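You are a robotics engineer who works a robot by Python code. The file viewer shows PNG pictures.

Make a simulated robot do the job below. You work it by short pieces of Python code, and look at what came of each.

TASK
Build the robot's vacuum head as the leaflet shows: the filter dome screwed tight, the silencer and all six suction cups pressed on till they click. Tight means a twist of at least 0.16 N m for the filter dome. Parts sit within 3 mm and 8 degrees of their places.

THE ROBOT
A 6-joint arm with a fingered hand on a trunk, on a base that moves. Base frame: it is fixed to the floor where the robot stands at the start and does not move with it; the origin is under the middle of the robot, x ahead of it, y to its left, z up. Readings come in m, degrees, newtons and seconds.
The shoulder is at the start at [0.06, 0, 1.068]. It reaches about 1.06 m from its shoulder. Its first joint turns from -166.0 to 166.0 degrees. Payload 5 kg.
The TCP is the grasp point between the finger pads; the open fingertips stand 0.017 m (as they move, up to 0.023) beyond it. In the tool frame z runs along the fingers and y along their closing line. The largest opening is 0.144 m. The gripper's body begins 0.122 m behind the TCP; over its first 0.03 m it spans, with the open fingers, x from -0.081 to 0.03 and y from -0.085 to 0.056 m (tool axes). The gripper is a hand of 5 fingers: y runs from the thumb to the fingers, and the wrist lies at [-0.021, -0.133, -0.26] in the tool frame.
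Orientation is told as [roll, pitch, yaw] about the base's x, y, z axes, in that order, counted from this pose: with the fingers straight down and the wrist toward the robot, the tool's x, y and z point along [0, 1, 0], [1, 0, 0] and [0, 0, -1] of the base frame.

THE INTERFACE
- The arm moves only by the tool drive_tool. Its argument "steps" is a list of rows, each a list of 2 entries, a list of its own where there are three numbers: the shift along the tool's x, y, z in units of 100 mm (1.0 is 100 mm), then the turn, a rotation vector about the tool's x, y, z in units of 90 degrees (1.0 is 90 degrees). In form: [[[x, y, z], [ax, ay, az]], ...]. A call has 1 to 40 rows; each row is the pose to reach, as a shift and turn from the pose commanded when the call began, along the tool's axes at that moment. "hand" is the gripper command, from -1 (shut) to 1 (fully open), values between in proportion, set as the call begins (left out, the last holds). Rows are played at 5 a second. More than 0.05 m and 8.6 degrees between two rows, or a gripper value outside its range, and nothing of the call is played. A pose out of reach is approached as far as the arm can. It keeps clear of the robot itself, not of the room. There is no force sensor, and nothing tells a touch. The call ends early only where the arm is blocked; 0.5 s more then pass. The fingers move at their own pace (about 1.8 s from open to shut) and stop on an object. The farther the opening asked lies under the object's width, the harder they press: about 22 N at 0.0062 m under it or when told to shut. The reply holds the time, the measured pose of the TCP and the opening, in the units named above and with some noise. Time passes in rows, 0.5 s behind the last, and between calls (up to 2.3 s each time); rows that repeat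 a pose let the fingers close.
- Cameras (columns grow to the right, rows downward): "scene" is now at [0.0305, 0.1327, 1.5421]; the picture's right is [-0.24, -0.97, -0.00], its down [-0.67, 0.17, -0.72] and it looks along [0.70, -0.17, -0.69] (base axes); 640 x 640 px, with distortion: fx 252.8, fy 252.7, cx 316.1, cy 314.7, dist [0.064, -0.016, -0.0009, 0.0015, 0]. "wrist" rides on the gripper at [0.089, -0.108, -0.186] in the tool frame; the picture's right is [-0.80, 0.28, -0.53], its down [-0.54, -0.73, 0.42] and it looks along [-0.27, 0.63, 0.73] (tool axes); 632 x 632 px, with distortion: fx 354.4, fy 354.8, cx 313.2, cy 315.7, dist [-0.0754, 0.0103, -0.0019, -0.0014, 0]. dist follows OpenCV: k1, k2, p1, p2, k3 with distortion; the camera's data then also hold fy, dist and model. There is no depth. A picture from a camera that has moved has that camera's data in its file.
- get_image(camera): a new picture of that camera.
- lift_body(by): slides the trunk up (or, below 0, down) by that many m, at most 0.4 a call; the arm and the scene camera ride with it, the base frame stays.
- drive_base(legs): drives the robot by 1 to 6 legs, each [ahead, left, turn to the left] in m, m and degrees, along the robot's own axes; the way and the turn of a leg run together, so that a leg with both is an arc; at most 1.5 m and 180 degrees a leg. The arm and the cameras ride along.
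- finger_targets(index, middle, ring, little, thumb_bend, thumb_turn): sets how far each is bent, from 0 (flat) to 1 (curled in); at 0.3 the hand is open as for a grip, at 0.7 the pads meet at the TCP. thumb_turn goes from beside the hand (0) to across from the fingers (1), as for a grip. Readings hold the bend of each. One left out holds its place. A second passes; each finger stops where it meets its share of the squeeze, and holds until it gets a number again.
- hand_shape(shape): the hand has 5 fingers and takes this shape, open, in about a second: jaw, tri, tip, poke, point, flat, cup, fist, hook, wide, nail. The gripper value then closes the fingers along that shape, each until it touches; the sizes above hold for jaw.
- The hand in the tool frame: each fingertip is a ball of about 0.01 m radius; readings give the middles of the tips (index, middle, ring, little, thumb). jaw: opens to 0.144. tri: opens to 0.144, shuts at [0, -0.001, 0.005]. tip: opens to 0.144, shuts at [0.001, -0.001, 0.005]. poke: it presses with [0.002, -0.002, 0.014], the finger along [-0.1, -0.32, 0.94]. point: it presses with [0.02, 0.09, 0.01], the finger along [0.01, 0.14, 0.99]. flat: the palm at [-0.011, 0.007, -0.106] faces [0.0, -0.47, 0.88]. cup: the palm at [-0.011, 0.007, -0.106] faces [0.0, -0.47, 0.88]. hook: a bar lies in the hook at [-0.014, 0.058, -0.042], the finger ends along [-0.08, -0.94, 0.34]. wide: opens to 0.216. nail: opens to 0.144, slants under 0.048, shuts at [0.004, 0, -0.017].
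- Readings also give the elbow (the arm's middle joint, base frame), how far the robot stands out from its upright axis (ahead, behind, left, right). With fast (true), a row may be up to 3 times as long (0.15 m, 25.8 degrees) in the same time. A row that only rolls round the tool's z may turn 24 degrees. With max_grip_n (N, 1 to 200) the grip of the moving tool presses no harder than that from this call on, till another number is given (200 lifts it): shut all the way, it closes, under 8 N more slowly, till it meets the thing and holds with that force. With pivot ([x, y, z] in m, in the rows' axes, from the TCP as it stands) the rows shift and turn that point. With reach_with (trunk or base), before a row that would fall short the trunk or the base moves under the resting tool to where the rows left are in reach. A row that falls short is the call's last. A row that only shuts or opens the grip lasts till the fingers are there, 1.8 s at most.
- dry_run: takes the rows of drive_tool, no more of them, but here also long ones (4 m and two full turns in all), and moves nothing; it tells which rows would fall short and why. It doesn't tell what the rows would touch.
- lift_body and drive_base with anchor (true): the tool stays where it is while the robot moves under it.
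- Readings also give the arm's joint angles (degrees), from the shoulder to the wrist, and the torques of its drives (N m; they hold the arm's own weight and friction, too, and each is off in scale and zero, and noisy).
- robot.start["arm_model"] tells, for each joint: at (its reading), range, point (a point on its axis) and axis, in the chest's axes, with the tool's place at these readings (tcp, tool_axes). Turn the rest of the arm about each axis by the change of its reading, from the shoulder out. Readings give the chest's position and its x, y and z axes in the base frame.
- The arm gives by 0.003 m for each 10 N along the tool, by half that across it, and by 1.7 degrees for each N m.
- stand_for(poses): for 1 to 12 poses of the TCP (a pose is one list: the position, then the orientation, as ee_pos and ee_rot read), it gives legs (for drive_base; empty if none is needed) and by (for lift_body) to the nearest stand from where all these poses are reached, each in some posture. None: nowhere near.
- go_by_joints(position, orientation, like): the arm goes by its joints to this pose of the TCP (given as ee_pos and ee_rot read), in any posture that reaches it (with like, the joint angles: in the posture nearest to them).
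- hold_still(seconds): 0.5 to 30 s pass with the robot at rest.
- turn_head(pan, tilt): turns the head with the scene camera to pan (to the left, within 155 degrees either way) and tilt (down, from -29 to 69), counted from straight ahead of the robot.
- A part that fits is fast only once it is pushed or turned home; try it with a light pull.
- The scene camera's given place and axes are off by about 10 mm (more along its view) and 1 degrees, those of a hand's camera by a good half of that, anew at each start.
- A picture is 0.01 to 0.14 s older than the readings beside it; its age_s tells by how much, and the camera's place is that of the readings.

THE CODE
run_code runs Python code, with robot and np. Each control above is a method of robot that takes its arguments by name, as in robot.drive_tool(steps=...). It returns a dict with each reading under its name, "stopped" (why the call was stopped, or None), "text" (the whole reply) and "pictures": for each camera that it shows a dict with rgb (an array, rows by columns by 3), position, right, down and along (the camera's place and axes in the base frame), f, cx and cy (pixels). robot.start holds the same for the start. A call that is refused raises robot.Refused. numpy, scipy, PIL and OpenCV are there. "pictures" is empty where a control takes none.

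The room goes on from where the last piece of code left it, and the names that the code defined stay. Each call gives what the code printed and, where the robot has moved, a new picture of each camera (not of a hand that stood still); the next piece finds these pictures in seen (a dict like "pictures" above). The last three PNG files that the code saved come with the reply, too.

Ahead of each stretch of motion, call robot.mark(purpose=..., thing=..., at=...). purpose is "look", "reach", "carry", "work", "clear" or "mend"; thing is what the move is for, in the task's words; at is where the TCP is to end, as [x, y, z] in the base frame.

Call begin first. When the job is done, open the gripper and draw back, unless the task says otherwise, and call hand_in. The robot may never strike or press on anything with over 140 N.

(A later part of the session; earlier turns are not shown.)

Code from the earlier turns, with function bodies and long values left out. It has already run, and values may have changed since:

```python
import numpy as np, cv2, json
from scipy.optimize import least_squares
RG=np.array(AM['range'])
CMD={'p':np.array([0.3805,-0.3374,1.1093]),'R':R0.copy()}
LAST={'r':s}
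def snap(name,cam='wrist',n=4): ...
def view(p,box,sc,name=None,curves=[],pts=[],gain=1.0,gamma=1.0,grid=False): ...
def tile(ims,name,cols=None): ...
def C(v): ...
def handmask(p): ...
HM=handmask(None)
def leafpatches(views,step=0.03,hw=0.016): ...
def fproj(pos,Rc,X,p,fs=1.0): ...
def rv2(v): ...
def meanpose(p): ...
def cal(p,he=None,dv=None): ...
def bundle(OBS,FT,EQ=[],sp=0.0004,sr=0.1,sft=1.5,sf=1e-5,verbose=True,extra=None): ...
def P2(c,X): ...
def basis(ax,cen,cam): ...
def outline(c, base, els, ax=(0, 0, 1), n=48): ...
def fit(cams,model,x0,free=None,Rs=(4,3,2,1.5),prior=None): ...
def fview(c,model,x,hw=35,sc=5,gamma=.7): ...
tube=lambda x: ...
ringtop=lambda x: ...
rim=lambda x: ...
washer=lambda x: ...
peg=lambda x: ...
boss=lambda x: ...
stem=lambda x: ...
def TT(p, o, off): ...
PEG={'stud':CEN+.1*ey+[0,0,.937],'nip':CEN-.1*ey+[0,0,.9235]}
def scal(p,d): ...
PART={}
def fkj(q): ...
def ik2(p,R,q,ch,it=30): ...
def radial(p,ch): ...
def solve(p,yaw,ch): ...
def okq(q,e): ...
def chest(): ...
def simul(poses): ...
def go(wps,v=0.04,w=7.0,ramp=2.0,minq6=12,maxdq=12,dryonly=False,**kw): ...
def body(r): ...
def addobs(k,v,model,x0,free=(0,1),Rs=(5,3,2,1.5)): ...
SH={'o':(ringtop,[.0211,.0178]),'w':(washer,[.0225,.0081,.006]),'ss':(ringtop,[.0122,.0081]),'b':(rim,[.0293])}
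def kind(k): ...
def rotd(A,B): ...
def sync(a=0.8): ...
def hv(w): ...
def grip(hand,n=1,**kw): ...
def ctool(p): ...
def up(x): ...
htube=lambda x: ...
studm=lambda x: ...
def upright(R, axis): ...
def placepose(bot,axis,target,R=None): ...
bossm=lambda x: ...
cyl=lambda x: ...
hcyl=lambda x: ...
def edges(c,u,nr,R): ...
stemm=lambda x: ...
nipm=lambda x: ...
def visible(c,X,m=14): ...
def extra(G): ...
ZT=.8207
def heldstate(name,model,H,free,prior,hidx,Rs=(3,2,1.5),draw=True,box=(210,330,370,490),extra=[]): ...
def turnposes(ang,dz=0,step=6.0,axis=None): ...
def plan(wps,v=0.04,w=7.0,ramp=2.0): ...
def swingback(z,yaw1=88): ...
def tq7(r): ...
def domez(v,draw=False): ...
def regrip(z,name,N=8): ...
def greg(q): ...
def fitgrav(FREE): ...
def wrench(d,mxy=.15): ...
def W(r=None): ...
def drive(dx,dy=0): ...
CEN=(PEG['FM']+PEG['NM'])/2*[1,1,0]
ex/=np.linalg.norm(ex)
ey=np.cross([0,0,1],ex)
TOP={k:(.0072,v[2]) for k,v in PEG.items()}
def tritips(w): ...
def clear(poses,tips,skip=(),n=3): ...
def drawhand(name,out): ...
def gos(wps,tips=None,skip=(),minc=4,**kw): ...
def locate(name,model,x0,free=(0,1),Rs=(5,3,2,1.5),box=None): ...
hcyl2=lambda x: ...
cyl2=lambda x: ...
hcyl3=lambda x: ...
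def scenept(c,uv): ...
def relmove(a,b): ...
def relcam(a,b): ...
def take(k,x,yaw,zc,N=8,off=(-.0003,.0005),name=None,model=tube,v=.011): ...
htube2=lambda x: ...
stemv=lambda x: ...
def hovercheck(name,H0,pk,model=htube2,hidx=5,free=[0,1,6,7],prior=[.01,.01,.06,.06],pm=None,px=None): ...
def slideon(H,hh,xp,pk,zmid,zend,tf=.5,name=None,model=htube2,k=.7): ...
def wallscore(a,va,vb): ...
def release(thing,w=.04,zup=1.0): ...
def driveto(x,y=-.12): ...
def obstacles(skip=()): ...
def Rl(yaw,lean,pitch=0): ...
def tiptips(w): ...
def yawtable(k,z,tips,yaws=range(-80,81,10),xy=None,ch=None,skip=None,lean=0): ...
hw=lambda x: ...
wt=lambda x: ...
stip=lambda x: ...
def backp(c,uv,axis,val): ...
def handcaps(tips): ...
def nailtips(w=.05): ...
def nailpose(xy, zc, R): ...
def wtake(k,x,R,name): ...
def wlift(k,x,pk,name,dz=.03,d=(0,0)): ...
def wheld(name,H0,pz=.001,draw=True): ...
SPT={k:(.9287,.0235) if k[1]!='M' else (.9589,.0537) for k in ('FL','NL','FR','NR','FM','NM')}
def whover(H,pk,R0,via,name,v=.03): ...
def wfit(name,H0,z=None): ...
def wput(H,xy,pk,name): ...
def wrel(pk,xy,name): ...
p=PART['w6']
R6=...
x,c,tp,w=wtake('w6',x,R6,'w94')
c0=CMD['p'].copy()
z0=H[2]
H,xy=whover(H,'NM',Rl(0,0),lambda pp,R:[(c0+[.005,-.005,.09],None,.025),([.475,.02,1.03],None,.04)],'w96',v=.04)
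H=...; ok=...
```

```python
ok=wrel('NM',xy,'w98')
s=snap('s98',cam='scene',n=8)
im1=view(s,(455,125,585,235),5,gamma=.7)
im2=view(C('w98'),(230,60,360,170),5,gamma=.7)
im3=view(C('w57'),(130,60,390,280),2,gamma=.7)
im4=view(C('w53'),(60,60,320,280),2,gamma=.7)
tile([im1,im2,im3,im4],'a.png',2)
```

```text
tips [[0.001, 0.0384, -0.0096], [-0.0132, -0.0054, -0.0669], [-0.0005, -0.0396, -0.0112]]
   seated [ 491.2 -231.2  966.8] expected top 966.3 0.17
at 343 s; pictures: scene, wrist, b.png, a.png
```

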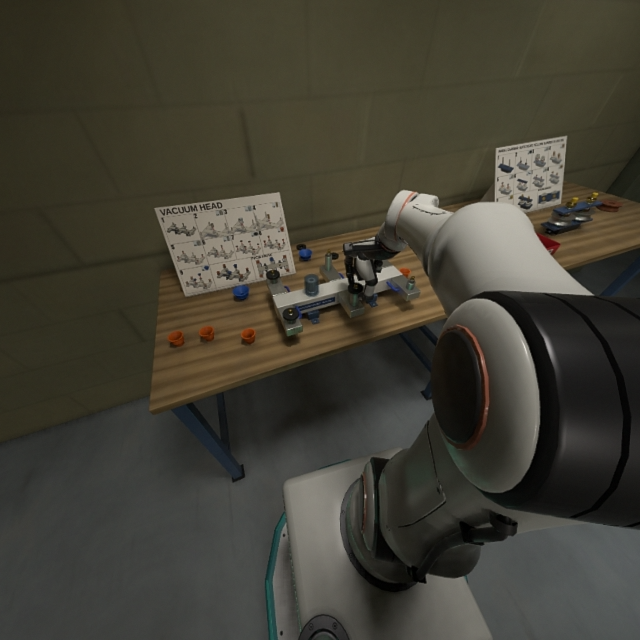

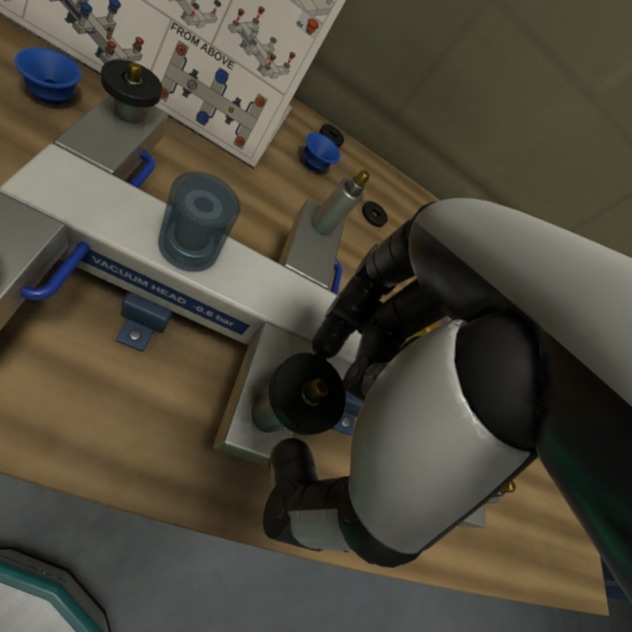

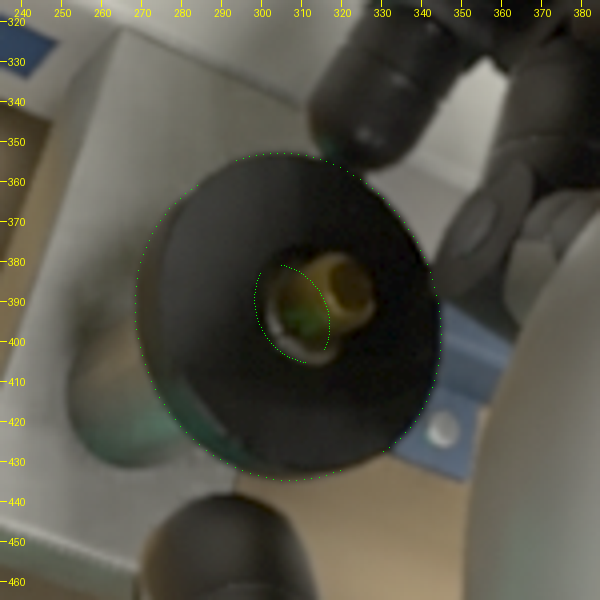

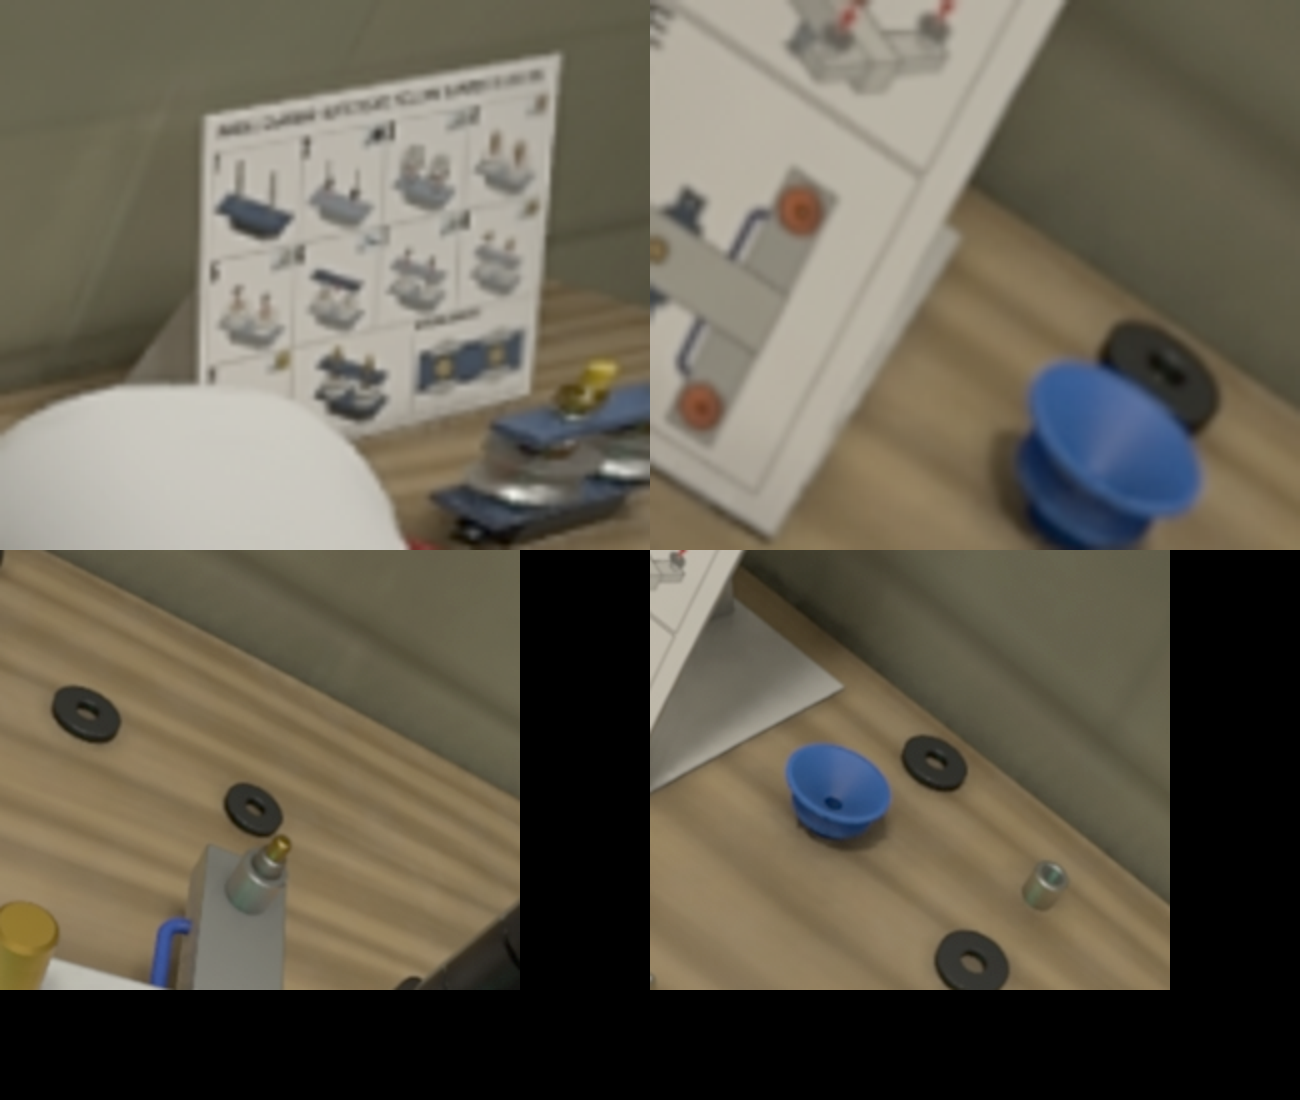

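```python
print(backp(C('w53'),(156.5,128.5),2,.825))
R1=Rl(70,25);p=PART['w1'];g=nailpose(p[:2],.83,R1)
for bx in (.08,.10,.12):
    for by in (-.12,-.16):
        ch=np.array([bx,by,.951]);out=[]
        for nm,pos,R,yw in (('w1',g,R1,70),('FM',PEG['FM']+[0,0,.05],Rl(40,25),40),('NR',PEG['NR']+[0,0,.05],Rl(-25,0),-25),('NRl',PEG['NR']-[0,0,.025],Rl(-25,0),-25)):
            q,e=solve(pos,yw,ch);q,e=ik2(pos,R,q,ch);out.append(f'{nm} {q.round()} {e:.4f}')
        print(bx,by,*out,sep='\n   ')
```

```text
[-2594199.3217  -767552.6219        0.825 ]
0.08
   -0.12
   w1 [   9.   68.    0.   26.   -9.   92. -118.] 0.2498
   FM [ 15.  -8.   0. 108.  14.  49. -90.] 0.0000
   NR [ 48. -13.   0. 115.   6.  53. -47.] 0.0000
   NRl [ 48. -11.   0. 123.  14.  41. -50.] 0.0000
0.08
   -0.16
   w1 [   8.   61.    0.   38.   21.   66. -120.] 0.0000
   FM [  9.  -9.   0. 109.   9.  47. -82.] 0.0000
   NR [ 44. -18.   0. 119.   2.  52. -41.] 0.0000
   NRl [ 44. -16.   0. 128.  10.  40. -42.] 0.0000
0.1
   -0.12
   w1 [  12.   57.    0.   45.   24.   65. -125.] 0.0000
   FM [ 16. -11.   0. 111.  14.  50. -91.] 0.0000
   NR [ 51. -16.   0. 117.   7.  54. -50.] 0.0000
   NRl [ 51. -13.   0. 125.  15.  42. -54.] 0.0000
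0.1
   -0.16
   w1 [   9.   55.    0.   48.   25.   61. -122.] 0.0000
   FM [ 10. -12.   0. 112.  10.  47. -82.] 0.0000
   NR [ 46. -21.   0. 121.   4.  53. -44.] 0.0000
   NRl [ 46. -18.   0. 130.  12.  41. -46.] 0.0000
0.12
   -0.12
   w1 [  12.   52.    0.   54.   27.   62. -128.] 0.0000
   FM [ 17. -14.   0. 114.  14.  51. -92.] 0.0000
   NR [ 53. -18.   0. 119.   8.  56. -54.] 0.0000
   NRl [ 53. -15.   0. 127.  17.  44. -58.] 0.0000
0.12
   -0.16
   w1 [   9.   50.    0.   57.   28.   58. -125.] 0.0000
   FM [ 11. -16.   0. 115.  10.  48. -83.] 0.0000
   NR [ 49. -23.   0. 123.   5.  55. -48.] 0.0000
   NRl [ 49. -21.   0. 132.  13.  43. -50.] 0.0000
at 343 s; pictures: none, as the robot has not moved
```

```python
def backz(c,uv,z,x0=(.9,-.1)):
    return np.r_[least_squares(lambda y:P2(c,np.r_[y,z])[0]-uv,x0).x,z]
print(backz(C('w53'),(156.5,128.5),.823),RG[6])
robot.mark(purpose='reach',thing='washer',at=list(g))
c0=CMD['p'].copy()
r=gos([(c0+[0,0,.05],None,.02),([.62,-.255,1.03],Rl(40,12),.04)],tips=nailtips(.056),minc=3);sync()
r=driveto(.11)
p=snap('w99',n=6);c=C('w99')
for k in ('w1','w2','w3'):
    xx,e=fit([c],washer,np.r_[PART[k],SH['w'][1]],free=[0,1],Rs=(4,3,2,1.5));print(k,((xx[:2]-PART[k][:2])*1e3).round(1),round(e,2),P2(c,PART[k]).round())
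```

```text
[ 0.9938 -0.0905  0.823 ] [-172.  172.]
   clear [('NM', 3, 8), ('arm', 57, 0), ('FM', 62, 0)]
t 346.3 pos [ 0.6188 -0.2559  1.0309] rot [-11.8, -0.2, 40.1] | err mm [-1.2 -0.9  0.9] deg [ 0.28 -0.02  0.1 ] | w 0.0554 stopped None
   q [21.8, 13.9, 0.0, 81.0, 11.9, 71.0, -95.1] tq [0.13, -26.12, 1.0, -17.89, 1.83, -0.21, 0.05] base [-0.065, -0.1192, 0.0] chest z 0.9508
t 348.1 pos [ 0.8018 -0.254   1.0304] rot [-11.7, 0.0, 40.1] | err mm [0.3 0.4 0.6] deg [-0.01  0.06  0.01] | w 0.0554 stopped None
   q [21.8, 13.9, 0.0, 80.9, 11.8, 71.1, -95.1] tq [0.34, -25.6, 1.27, -18.47, 1.81, -0.12, 0.06] base [0.1235, -0.1221, 0.4] chest z 0.9509
w1 [1.5 1.7] 0.3 [[280. 315.]]
w2 [2.4 1.5] 0.16 [[243. 431.]]
w3 [1.1 0.6] 0.18 [[275. 543.]]
at 348 s; pictures: scene, wrist
```

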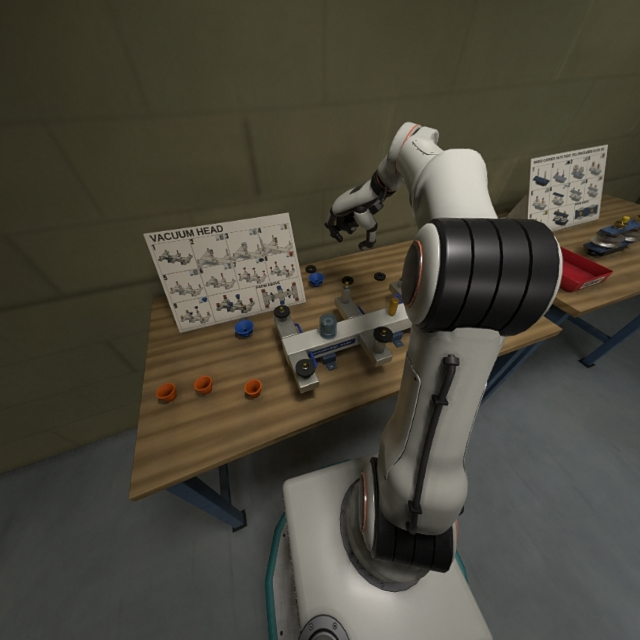

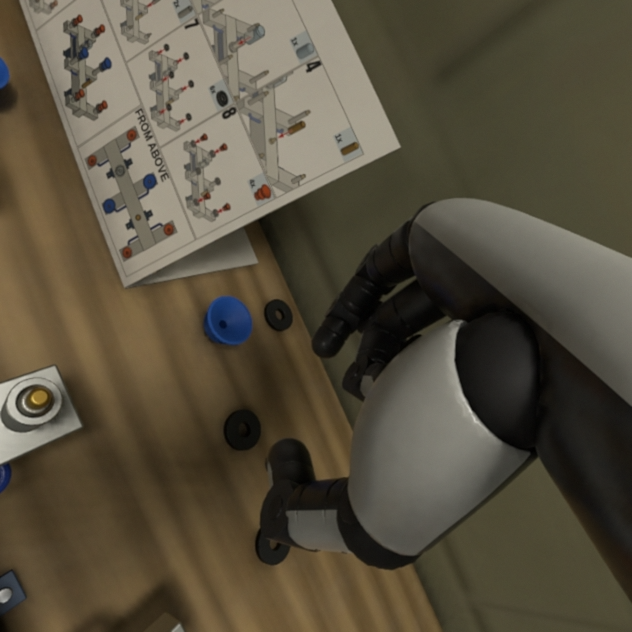

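```python
view(c,(230,200,400,420),4,'a.png',gamma=.6,grid=True,curves=[P2(c,CEN*[1,1,0]+[0,0,ZT]+a*ex+np.linspace(-.2,.2,100)[:,None]*ey) for a in (.45,.48)])
print('w1 a',(PART['w1']-CEN)@ex,CEN)
print('plate corner',backz(c,(257,263),.823))
PART['w1'][:2]+=[.0015,.0015];PART['w2'][:2]+=[.002,.0012];PART['w3'][:2]+=[.001,.0006]
for yw,ln in ((70,25),(75,25),(70,27),(80,24)):
    R1=Rl(yw,ln);p=PART['w1'];hp=nailpose(p[:2],.872,R1);g=nailpose(p[:2],.83,R1)
    wps=[(hp+[-.04,-.06,.08],R1,.03),(hp+[-.008,-.012,.012],R1,.018),(hp,R1,.01)]
    print(yw,ln,clear(plan(wps),nailtips(.056),['w1'],n=4),clear([(g,R1)],nailtips(.05),['w1'],n=4))
    go(wps+[(g,R1,.01)],dryonly=True)
```

```text
w1 a 0.4119744188131352 [ 0.5885 -0.2195  0.    ]
plate corner [ 0.9945 -0.0897  0.823 ]
70 25 [('wall', 14, 13), ('leaflet', 47, 17), ('b2', 57, 8), ('leaffoot', 66, 1)] [('wall', 14, 7), ('b2', 38, 10), ('leaffoot', 39, 1), ('w2', 69, 9)]
rows 20 min [  12.   14.    0.   52.   12.   61. -128.] max [ 22.  52.   0.  81.  27.  75. -95.] dq [0.9 5.  0.  5.6 1.5 1.8 5.3] E 0.0
75 25 [('wall', 15, 7), ('leaflet', 45, 17), ('b2', 60, 8), ('leaffoot', 63, 1)] [('wall', 14, 7), ('leaffoot', 35, 1), ('b2', 43, 10), ('w2', 71, 9)]
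rows 20 min [  12.   14.    0.   47.   12.   68. -133.] max [ 22.  54.   0.  81.  25.  81. -95.] dq [0.9 5.7 0.  6.8 1.4 3.  6.2] E 0.0
70 27 [('wall', 17, 7), ('leaflet', 45, 11), ('b2', 56, 8), ('leaffoot', 65, 1)] [('wall', 16, 7), ('b2', 36, 10), ('leaffoot', 38, 1), ('leaflet', 68, 11)]
rows 20 min [  12.   14.    0.   56.   12.   58. -130.] max [ 22.  50.   0.  81.  30.  71. -95.] dq [0.9 4.6 0.  4.9 1.7 1.8 5.7] E 0.0
80 24 [('wall', 14, 7), ('leaflet', 45, 17), ('leaffoot', 61, 1), ('b2', 63, 8)] [('wall', 14, 7), ('leaffoot', 31, 1), ('b2', 49, 11), ('w2', 74, 9)]
rows 20 min [  13.   14.    0.   39.   12.   71. -138.] max [ 22.  59.   0.  81.  22.  90. -95.] dq [0.9 6.8 0.  9.  1.3 4.8 7. ] E 0.0
at 348 s; pictures: scene, wrist, a.png
```

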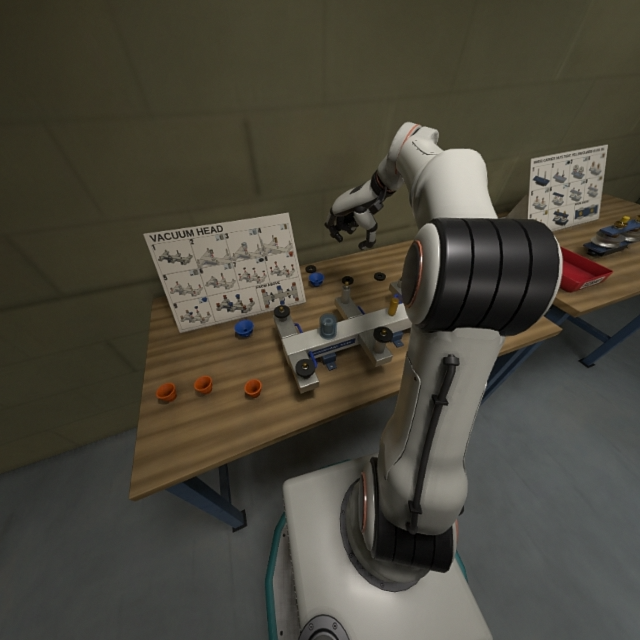

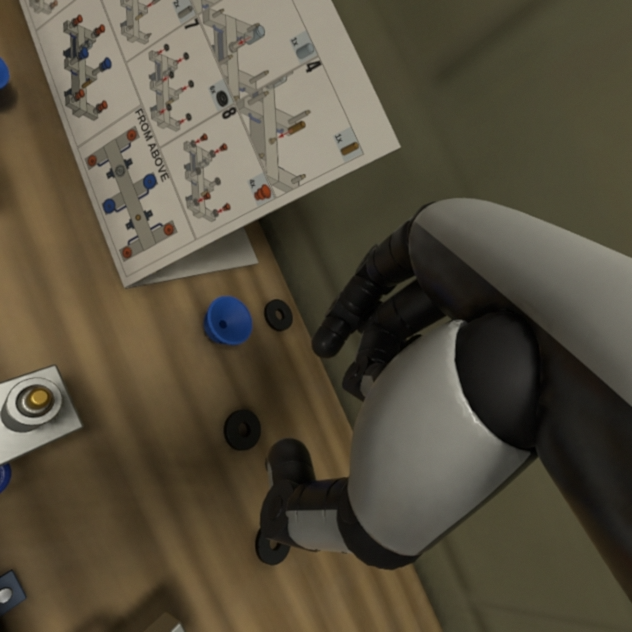

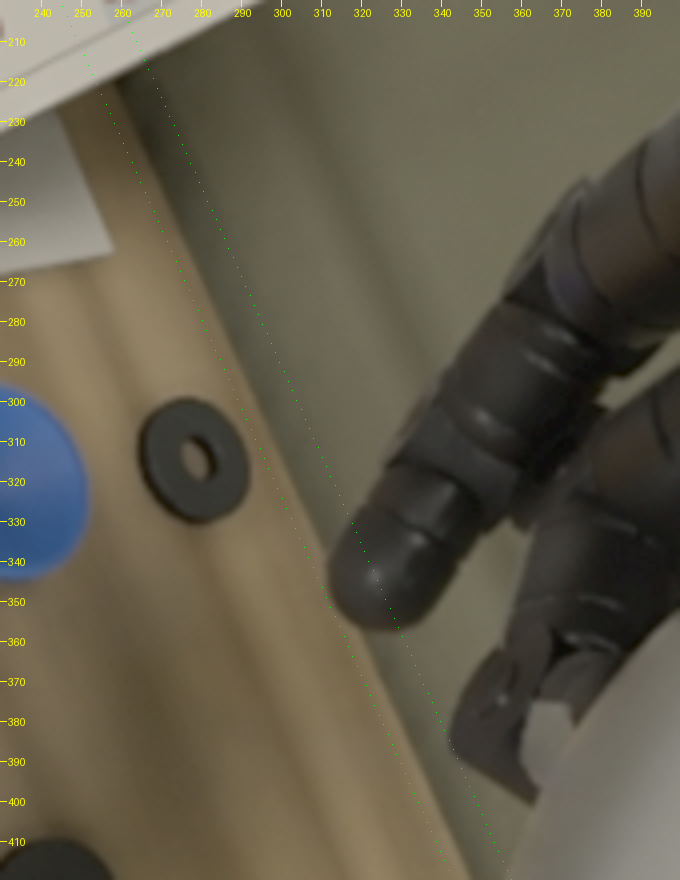

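```python
def wallimg(v,a,bs,zs):
    c_=C(v);B,Z=np.meshgrid(bs,zs);X=CEN*[1,1,0]+a*ex+B.reshape(-1,1)*ey+Z.reshape(-1,1)*np.array([0,0,1.])
    u=P2(c_,X).astype(np.float32);g_=c_['rgb'].astype(np.float32);gg=g_.mean(2)
    m=((g_[...,1]>g_[...,0]*.93)&(g_[...,2]<g_[...,1]*.86)&(gg>35)).astype(np.uint8)*(1-cv2.dilate(HM,np.ones((35,35),np.uint8)));m=cv2.erode(cv2.morphologyEx(m,cv2.MORPH_CLOSE,np.ones((3,3),np.uint8)),np.ones((15,15),np.uint8))
    lg=np.log(gg+1);hp_=cv2.GaussianBlur(lg,(0,0),1.5)-cv2.GaussianBlur(lg,(0,0),6)
    mx,my=u[:,0].reshape(B.shape),u[:,1].reshape(B.shape)
    return cv2.remap(hp_,mx,my,cv2.INTER_LINEAR),cv2.remap(m,mx,my,cv2.INTER_NEAREST)>0
bs=np.arange(-.4,.3,.003);zs=np.arange(.86,1.25,.003)
for va,vb in (('w99','w55'),('w99','w76'),('w55','w76'),('w55','w53'),('w99','w53'),('w56','w34'),('w99','w98')):
    out=[]
    for a in np.arange(.45,.53,.005):
        A,ma=wallimg(va,a,bs,zs);B_,mb=wallimg(vb,a,bs,zs);m=ma&mb
        out.append(np.corrcoef(np.clip(A[m],-.03,.03),np.clip(B_[m],-.03,.03))[0,1] if m.sum()>300 else 0)
    print(va,vb,m.sum(),round(.45+.005*int(np.argmax(out)),3),np.round(out,2))
```

```text
w99 w55 0 0.45 [0 0 0 0 0 0 0 0 0 0 0 0 0 0 0 0 0]
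w99 w76 0 0.45 [0 0 0 0 0 0 0 0 0 0 0 0 0 0 0 0 0]
w55 w76 3900 0.48 [0.32 0.38 0.44 0.51 0.55 0.59 0.6  0.54 0.49 0.4  0.35 0.28 0.24 0.22 0.19 0.19 0.19]
w55 w53 3643 0.48 [ 0.21  0.21  0.25  0.37  0.5   0.62  0.62  0.51  0.36  0.2   0.1  -0.   -0.06 -0.07 -0.08 -0.06 -0.03]
w99 w53 233 0.45 [0 0 0 0 0 0 0 0 0 0 0 0 0 0 0 0 0]
w56 w34 602 0.48 [0.21 0.29 0.34 0.36 0.38 0.49 0.54 0.47 0.4  0.4  0.37 0.39 0.4  0.4  0.41 0.47 0.44]
w99 w98 5 0.455 [0.36 0.37 0.   0.   0.   0.   0.   0.   0.   0.   0.   0.   0.   0.   0.   0.   0.  ]
at 348 s; pictures: none, as the robot has not moved
```

```python
R1=Rl(72,25);p=PART['w1'];hp=nailpose(p[:2],.870,R1)+[-.004,0,0]
wps=[(hp+[-.04,-.06,.08],R1,.03),(hp+[-.008,-.012,.012],R1,.016),(hp,R1,.008)]
r=gos(wps,skip=['w1'],tips=nailtips(.056));W();sync()
x,c=locate('w100',washer,np.r_[p,SH['w'][1]])
print(clear([(nailpose(x[:2],.8298,R1),R1)],nailtips(.05),['w1']))
```

```text
clear [('wall', 18, 7), ('leaflet', 46, 17), ('b2', 54, 8)]
t 351.7 pos [ 1.0013 -0.1707  0.8569] rot [-24.9, 0.1, 71.9] | err mm [0.4 0.2 0.3] deg [-0.06  0.13 -0.1 ] | w 0.0554 stopped None
   q [12.4, 50.6, 0.0, 50.7, 23.1, 67.9, -127.5] tq [0.68, -37.84, 1.62, -17.86, 2.16, 0.38, 0.06] base [0.1236, -0.1222, 0.4] chest z 0.9509
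   F [-1.3 -0.1  0.8] M [-0.1  -0.    0.01]
   found [ 998.8 -169.4  828.1] moved [-0.3  0.1  0. ] e 0.11 tool [14.5 -0.  24.9]
[('wall', 15, 7), ('leaffoot', 37, 1), ('b2', 40, 10)]
at 352 s; pictures: scene, wrist, a.png
```

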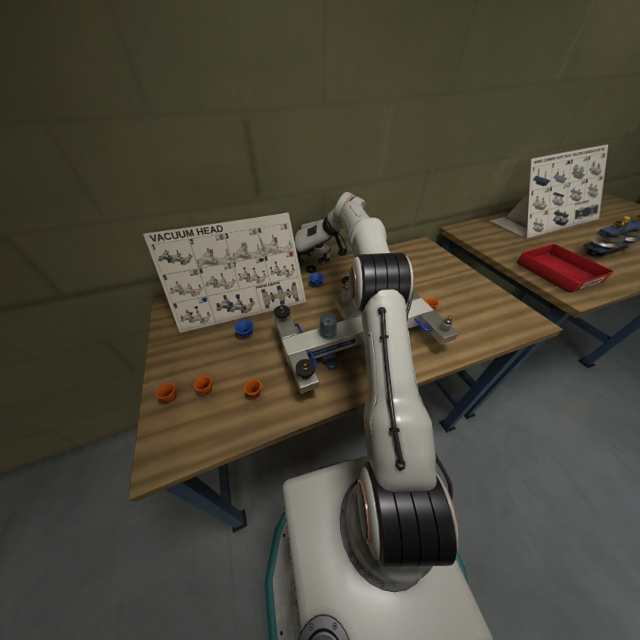

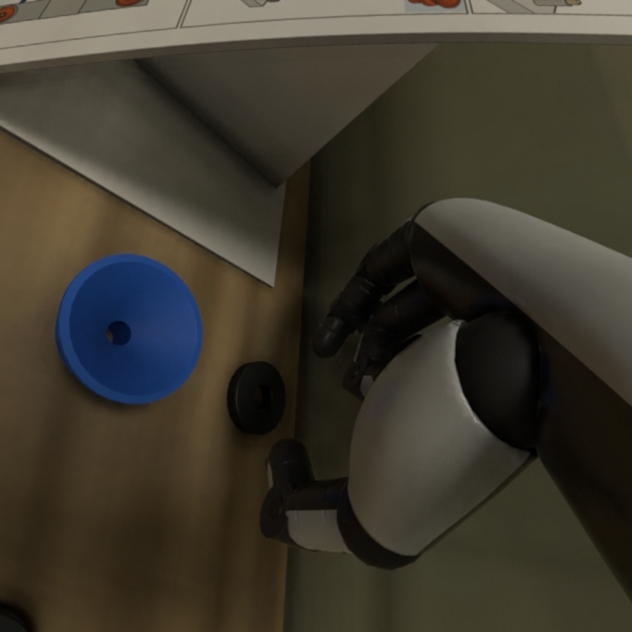

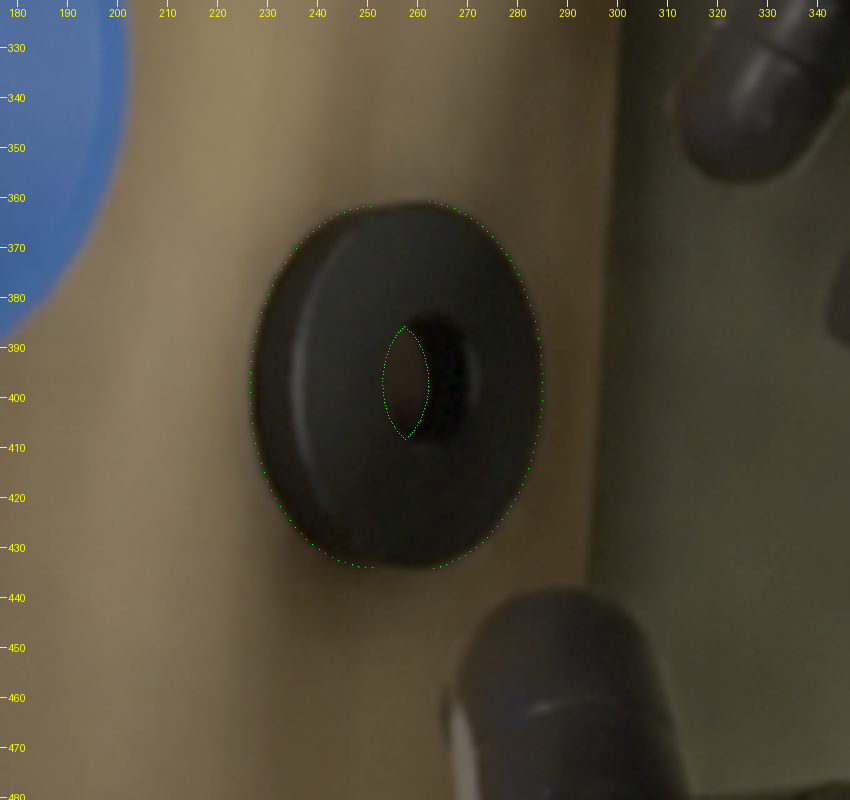

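```python
xx=x.copy();xx[:2]+=.0013*np.array([-np.sin(np.radians(72)),np.cos(np.radians(72))])
x,c,tp,w=wtake('w1',xx,R1,'w101')
print('washer - tips middle',((x[:2]-tp.mean(0)[:2])*1e3).round(1))
```

```text
clear [('wall', 16, 7), ('leaffoot', 36, 1), ('b2', 39, 10)]
t 353.6 pos [ 1.0041 -0.1724  0.8181] rot [-25.1, -0.1, 71.8] | err mm [ 0.8 -2.   1.7] deg [ 0.06 -0.13 -0.2 ] | w 0.0492 stopped None
   q [12.5, 52.4, 0.0, 53.0, 26.5, 64.2, -129.9] tq [0.59, -33.06, 1.3, -14.1, 1.34, 0.67, 0.06] base [0.1236, -0.1222, 0.4] chest z 0.9509
   F [-2.1 -0.1 -5.3] M [-0.1  -0.02  0.13]
   found [ 998.2 -170.   828.1] moved [ 0.6 -1.   0. ] e 0.16 tool [  1.   -0.1 -10.9]
   tips z [832.  832.7] washer from the tips [0.4 0.5 7.2]
washer - tips middle [ 2.7 -0.3]
at 354 s; pictures: scene, wrist, a.png
```

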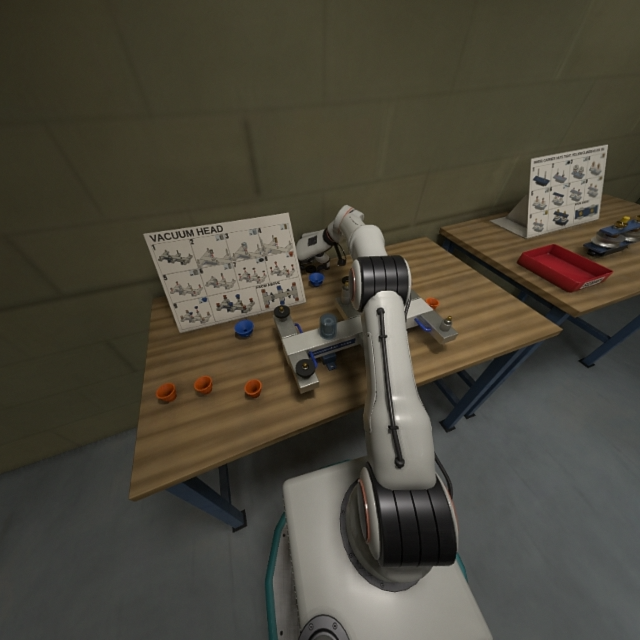

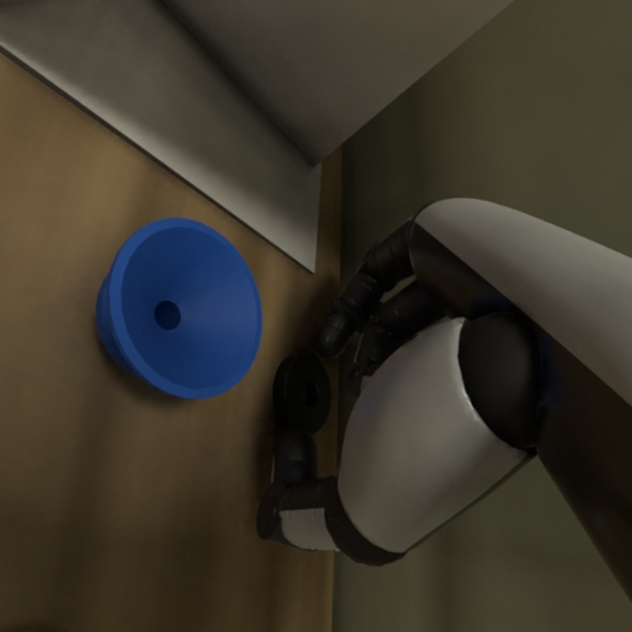

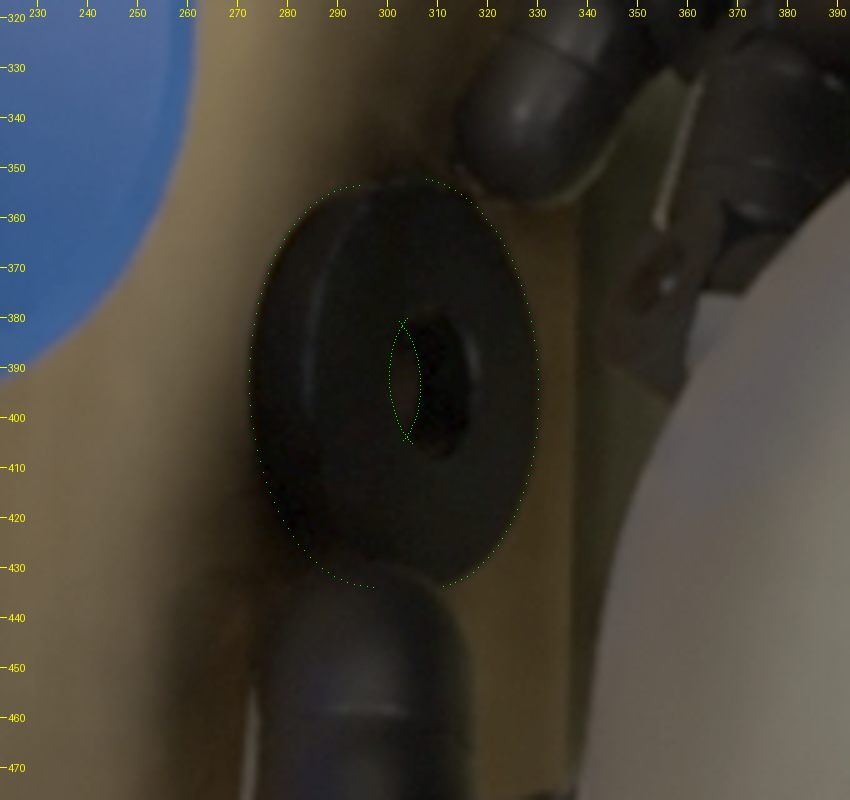

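```python
H=wlift('w1',x,'FM','w102',d=(-.004,-.003));print(LAST['r']['fingertips'][0],LAST['r']['fingertips'][4])
```

```text
t 354.3 pos [ 1.0037 -0.1708  0.818 ] rot [-25.0, -0.2, 71.9] | err mm [ 0.4 -0.4  1.6] deg [ 0.19 -0.06 -0.1 ] | w 0.0399 stopped None
   q [12.5, 52.4, 0.0, 53.0, 26.4, 64.2, -129.9] tq [1.4, -34.16, 1.23, -15.02, 1.32, 0.47, 0.05] base [0.1236, -0.1221, 0.4] chest z 0.9509
   tips [[0.0037, 0.03, -0.0158], [-0.0128, -0.0058, -0.0668], [0.0016, -0.0324, -0.0172]]
   F [-2.1 -1.  -3.8] M [-0.1  -0.01  0.09]
   found [ 998.2 -169.7  828.1] moved [-0.   0.3  0. ] e 0.17 tool [  0.5  -0.8 -11.1]
t 356.0 pos [ 0.9984 -0.1742  0.845 ] rot [-24.9, 0.1, 71.9] | err mm [-0.9 -0.8 -1.4] deg [-0.06  0.13 -0.1 ] | w 0.0393 stopped None
   q [12.8, 50.5, 0.0, 52.4, 24.3, 66.8, -128.9] tq [0.45, -38.35, 1.54, -18.45, 2.15, 0.45, 0.09] base [0.1236, -0.1222, 0.4] chest z 0.9508
   F [-1.5  0.   1.8] M [-0.18  0.04 -0.03]
   H0 [  0.5  -0.8 -10.6] [-25.    0.2] H [  1.2  -0.7 -10.6] [-20.6  -3.5] 0.06 w 0.0393
[0.003, 0.029, -0.0163] [0.0019, -0.0312, -0.0176]
at 356 s; pictures: scene, wrist, a.png
```

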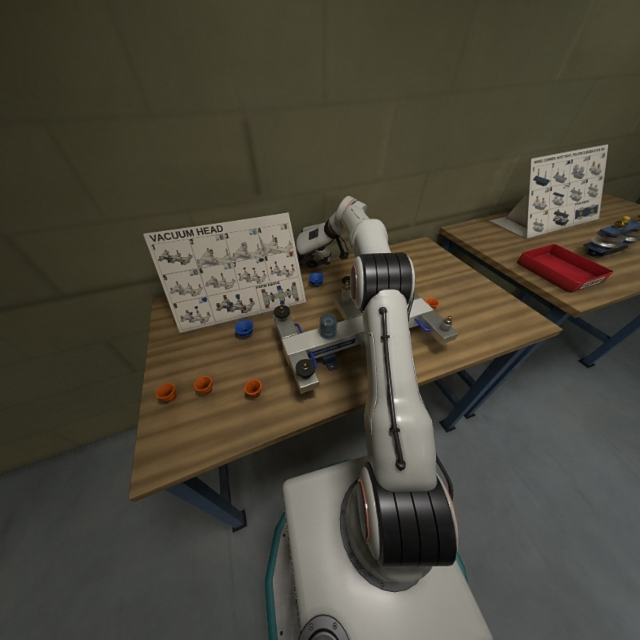

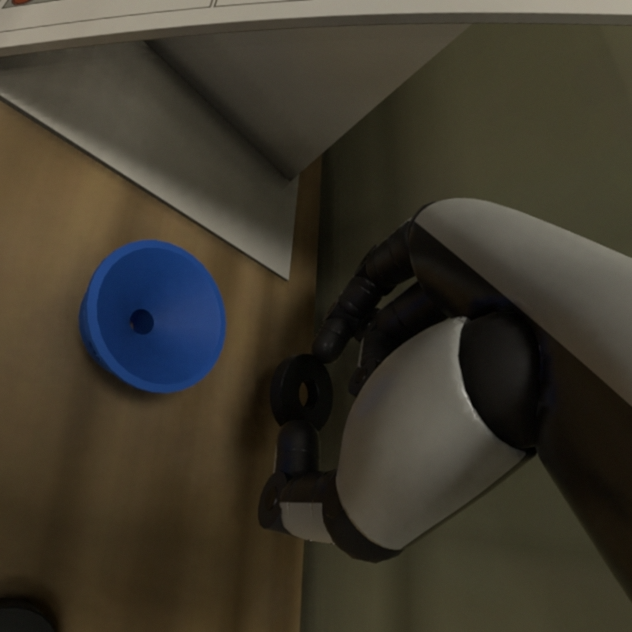

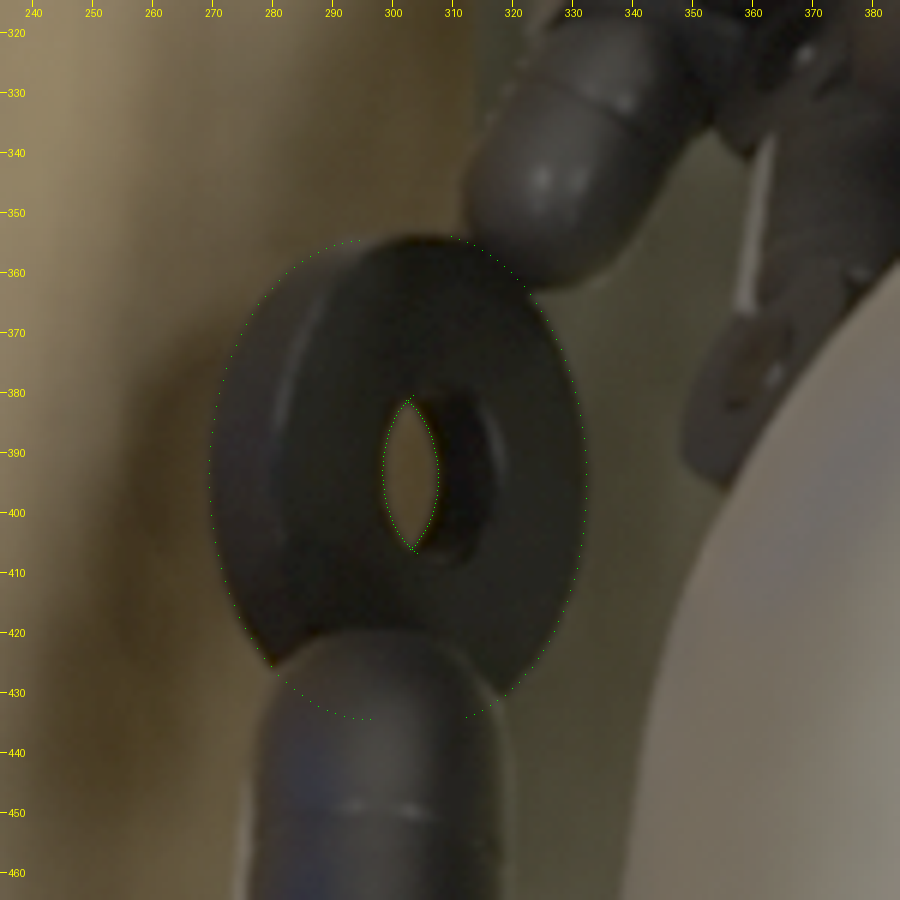

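```python
c0=CMD['p'].copy();z0=H[2];t0=H[-2:].copy()
bot=H[:3]-up(H)*.0074
for yw in (30,40,50):
    pp,R=placepose(bot,up(H),np.r_[PEG['FM'][:2],.96],Rl(yw,20));q,e=solve(pp,yw,chest());q,e=ik2(pp,R,q,chest());print(yw,q.round(),clear([(pp,R)],nailtips(.056),['FM']))
H,xy=whover(H,'FM',Rl(45,20),lambda pp,R:[(c0+[-.01,-.015,.025],None,.015),(c0+[-.055,-.065,.11],None,.028),([.80,-.23,1.03],Rl(55,22),.035)],'w103',v=.03)
H=wfit('w103',H,z=z0);print(H[:3],np.degrees(np.arctan(H[-2:])),np.degrees(np.arctan(t0)))
```

```text
30 [ 13. -10.   0. 118.   7.  42. -73.] [('arm', 53, 0), ('beam', 65, 8), ('nip', 68, 9)]
40 [ 17.  -9.   0. 117.  16.  48. -93.] [('arm', 53, 0), ('nip', 61, 9), ('beam', 66, 8)]
50 [  20.   -7.    0.  115.   21.   55. -110.] [('arm', 53, 0), ('nip', 56, 9), ('beam', 68, 8)]
   clear [('wall', 22, 7), ('leaflet', 45, 11), ('b2', 49, 8)]
t 360.1 pos [ 0.6897 -0.2126  1.0323] rot [-20.4, 3.0, 45.3] | err mm [-1.7 -1.3  0.4] deg [ 0.34 -0.11  0.31] | w 0.0386 stopped None
   q [19.1, -8.7, 0.0, 106.5, 11.8, 62.5, -100.0] tq [0.53, -15.62, 1.06, -18.74, 1.6, -0.42, 0.09] base [0.1236, -0.1222, 0.4] chest z 0.9517
   H0 [  1.2  -0.7 -10.6] [-20.6  -3.5] H [-0.4  1.5 -6.6] [-18.2  -3.3] 0.3 w 0.0386
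   spacer [0.52 0.77] 0.17 tip [ 0.72 -0.19] 0.14
[ 0.0011 -0.0008 -0.0106] [-20.4957  -2.8437] [-20.5632  -3.5391]
at 360 s; pictures: scene, wrist, a.png
```

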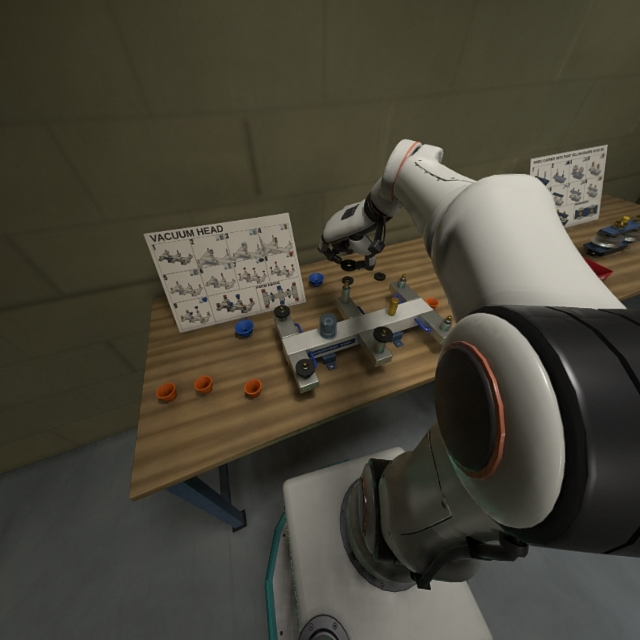

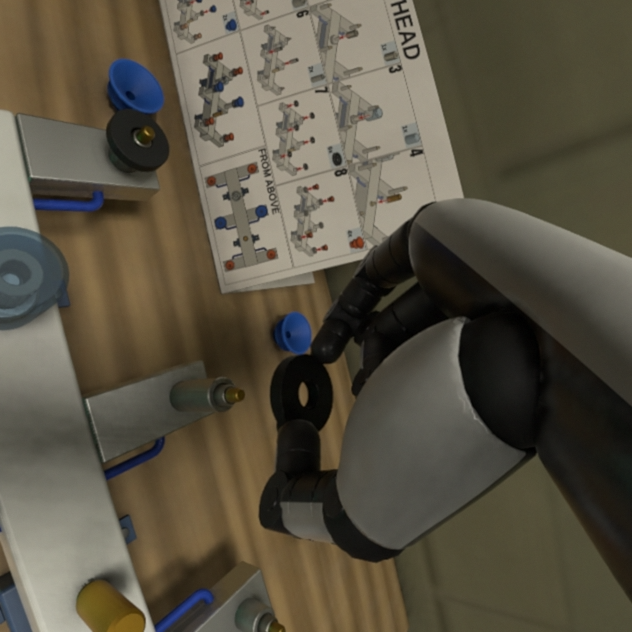

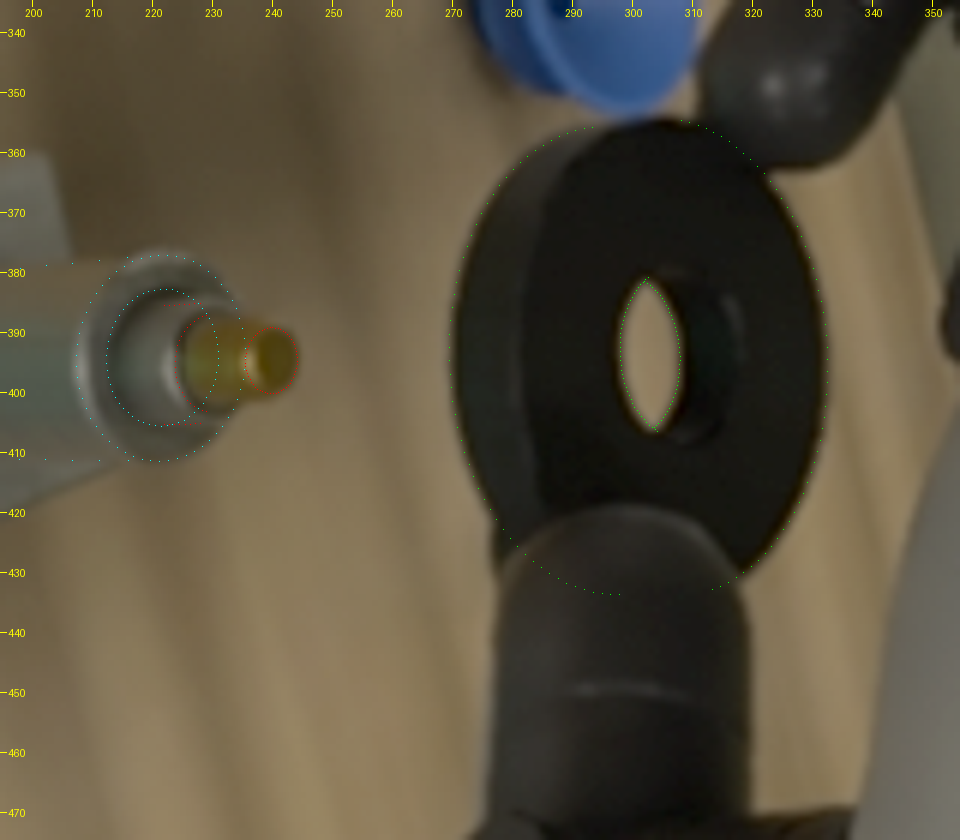

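```python
ok,H=wput(H,xy,'FM','w104')
```

```text
t 362.3 pos [ 0.6918 -0.2119  0.9674] rot [-20.7, 2.8, 45.3] | err mm [-0.2 -1.  -1.5] deg [-0.24 -0.05  0.07] | w 0.0035 stopped None
   q [19.0, -7.7, 0.0, 114.5, 18.9, 52.7, -103.2] tq [2.02, -15.68, 1.38, -17.87, 1.27, -0.71, -0.03] base [0.1236, -0.1221, 0.4] chest z 0.9517
   F [-0.1 -2.  -1. ] M [0.11 0.01 0.06]
   H [  1.2  -0.7 -10.6] [-21.    1.9] bottom [ 687.6 -208.3  970. ] off [-0.8 -0.5]
t 363.4 pos [ 0.6928 -0.2113  0.9661] rot [-21.2, 2.6, 45.2] | err mm [ 0.2 -0.7  7.1] deg [-0.45 -0.54 -0.  ] | w 0.0061 stopped None
   q [18.9, -7.6, 0.0, 114.8, 19.5, 51.9, -103.4] tq [1.73, -7.95, 1.51, -9.49, -0.17, 0.32, 0.09] base [0.1236, -0.1222, 0.4] chest z 0.9513
   F [ -1.8  -2.  -16.2] M [-0.    0.05  0.07]
   H [  1.   -1.4 -10.6] [-22.6   2.2] bottom [ 687.9 -208.   968.2] off [-0.4 -0.2]
at 363 s; pictures: scene, wrist, a.png
```

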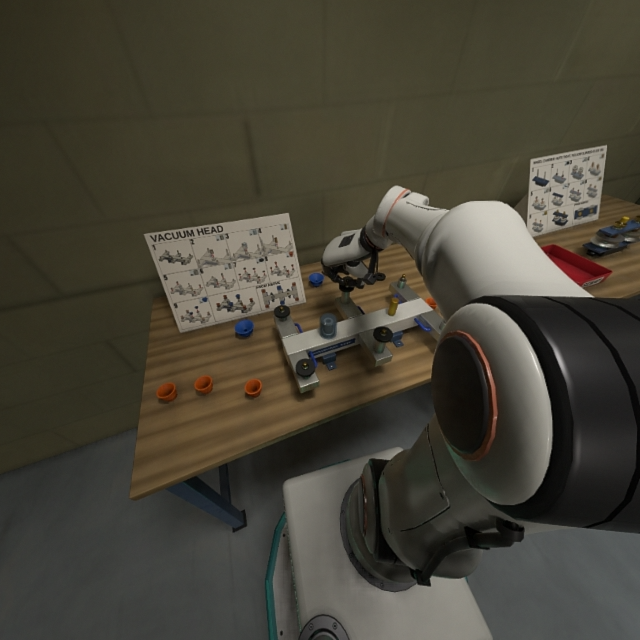

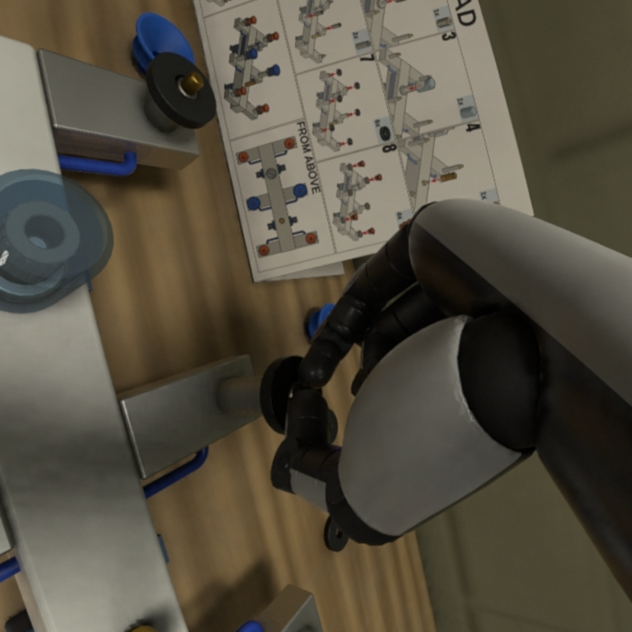

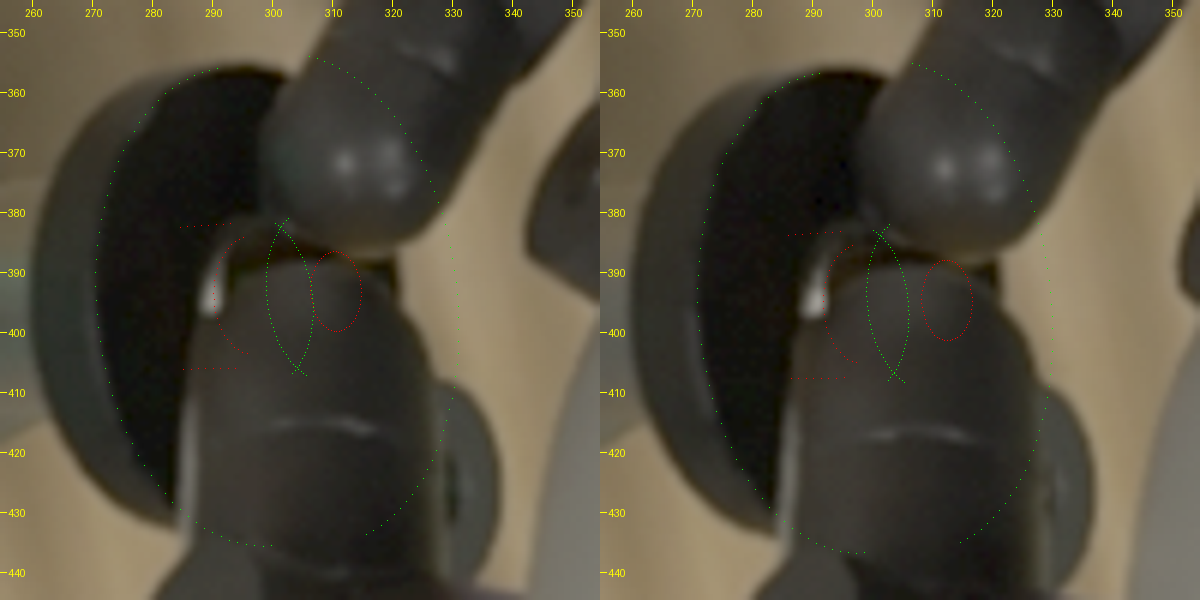

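```python
robot.mark(purpose='clear',thing='washer',at=[*CMD['p'][:2],1.0])
r=go([(CMD['p']+[0,0,.04],None,.012)],ramp=1.2,hand=hv(.056));W();sync()
p=snap('w105',n=8);c=C('w105');pk='FM'
xw,e=fit([c],washer,np.r_[xy,SPT[pk][0]+.0074,SH['w'][1]],free=[0,1,2],Rs=(4,3,2,1.5));print('   seated',(xw[:3]*1e3).round(1),'expected top',round((SPT[pk][0]+.0074)*1e3,1),round(e,2))
view(c,(185,320,335,470),6,'a.png',curves=[outline(c,*washer(xw),n=120)[0],(outline(c,*stip(np.r_[xy,PEG[pk][2]]),n=60)[0],'red')],gamma=.6,grid=True)
```

```text
t 365.0 pos [ 0.6936 -0.2116  0.9982] rot [-20.9, 3.0, 45.3] | err mm [ 1.  -1.  -0.8] deg [-0.52 -0.05  0.08] | w 0.0558 stopped None
   q [19.0, -8.3, 0.0, 110.9, 15.5, 57.0, -101.4] tq [0.27, -17.25, 1.62, -18.14, 1.59, -0.51, 0.1] base [0.1236, -0.1222, 0.4] chest z 0.9505
   F [-0.6  0.4  0.3] M [-0.11 -0.02 -0.08]
   seated [ 690.2 -208.2  967.1] expected top 966.3 0.07
at 365 s; pictures: scene, wrist, a.png
```

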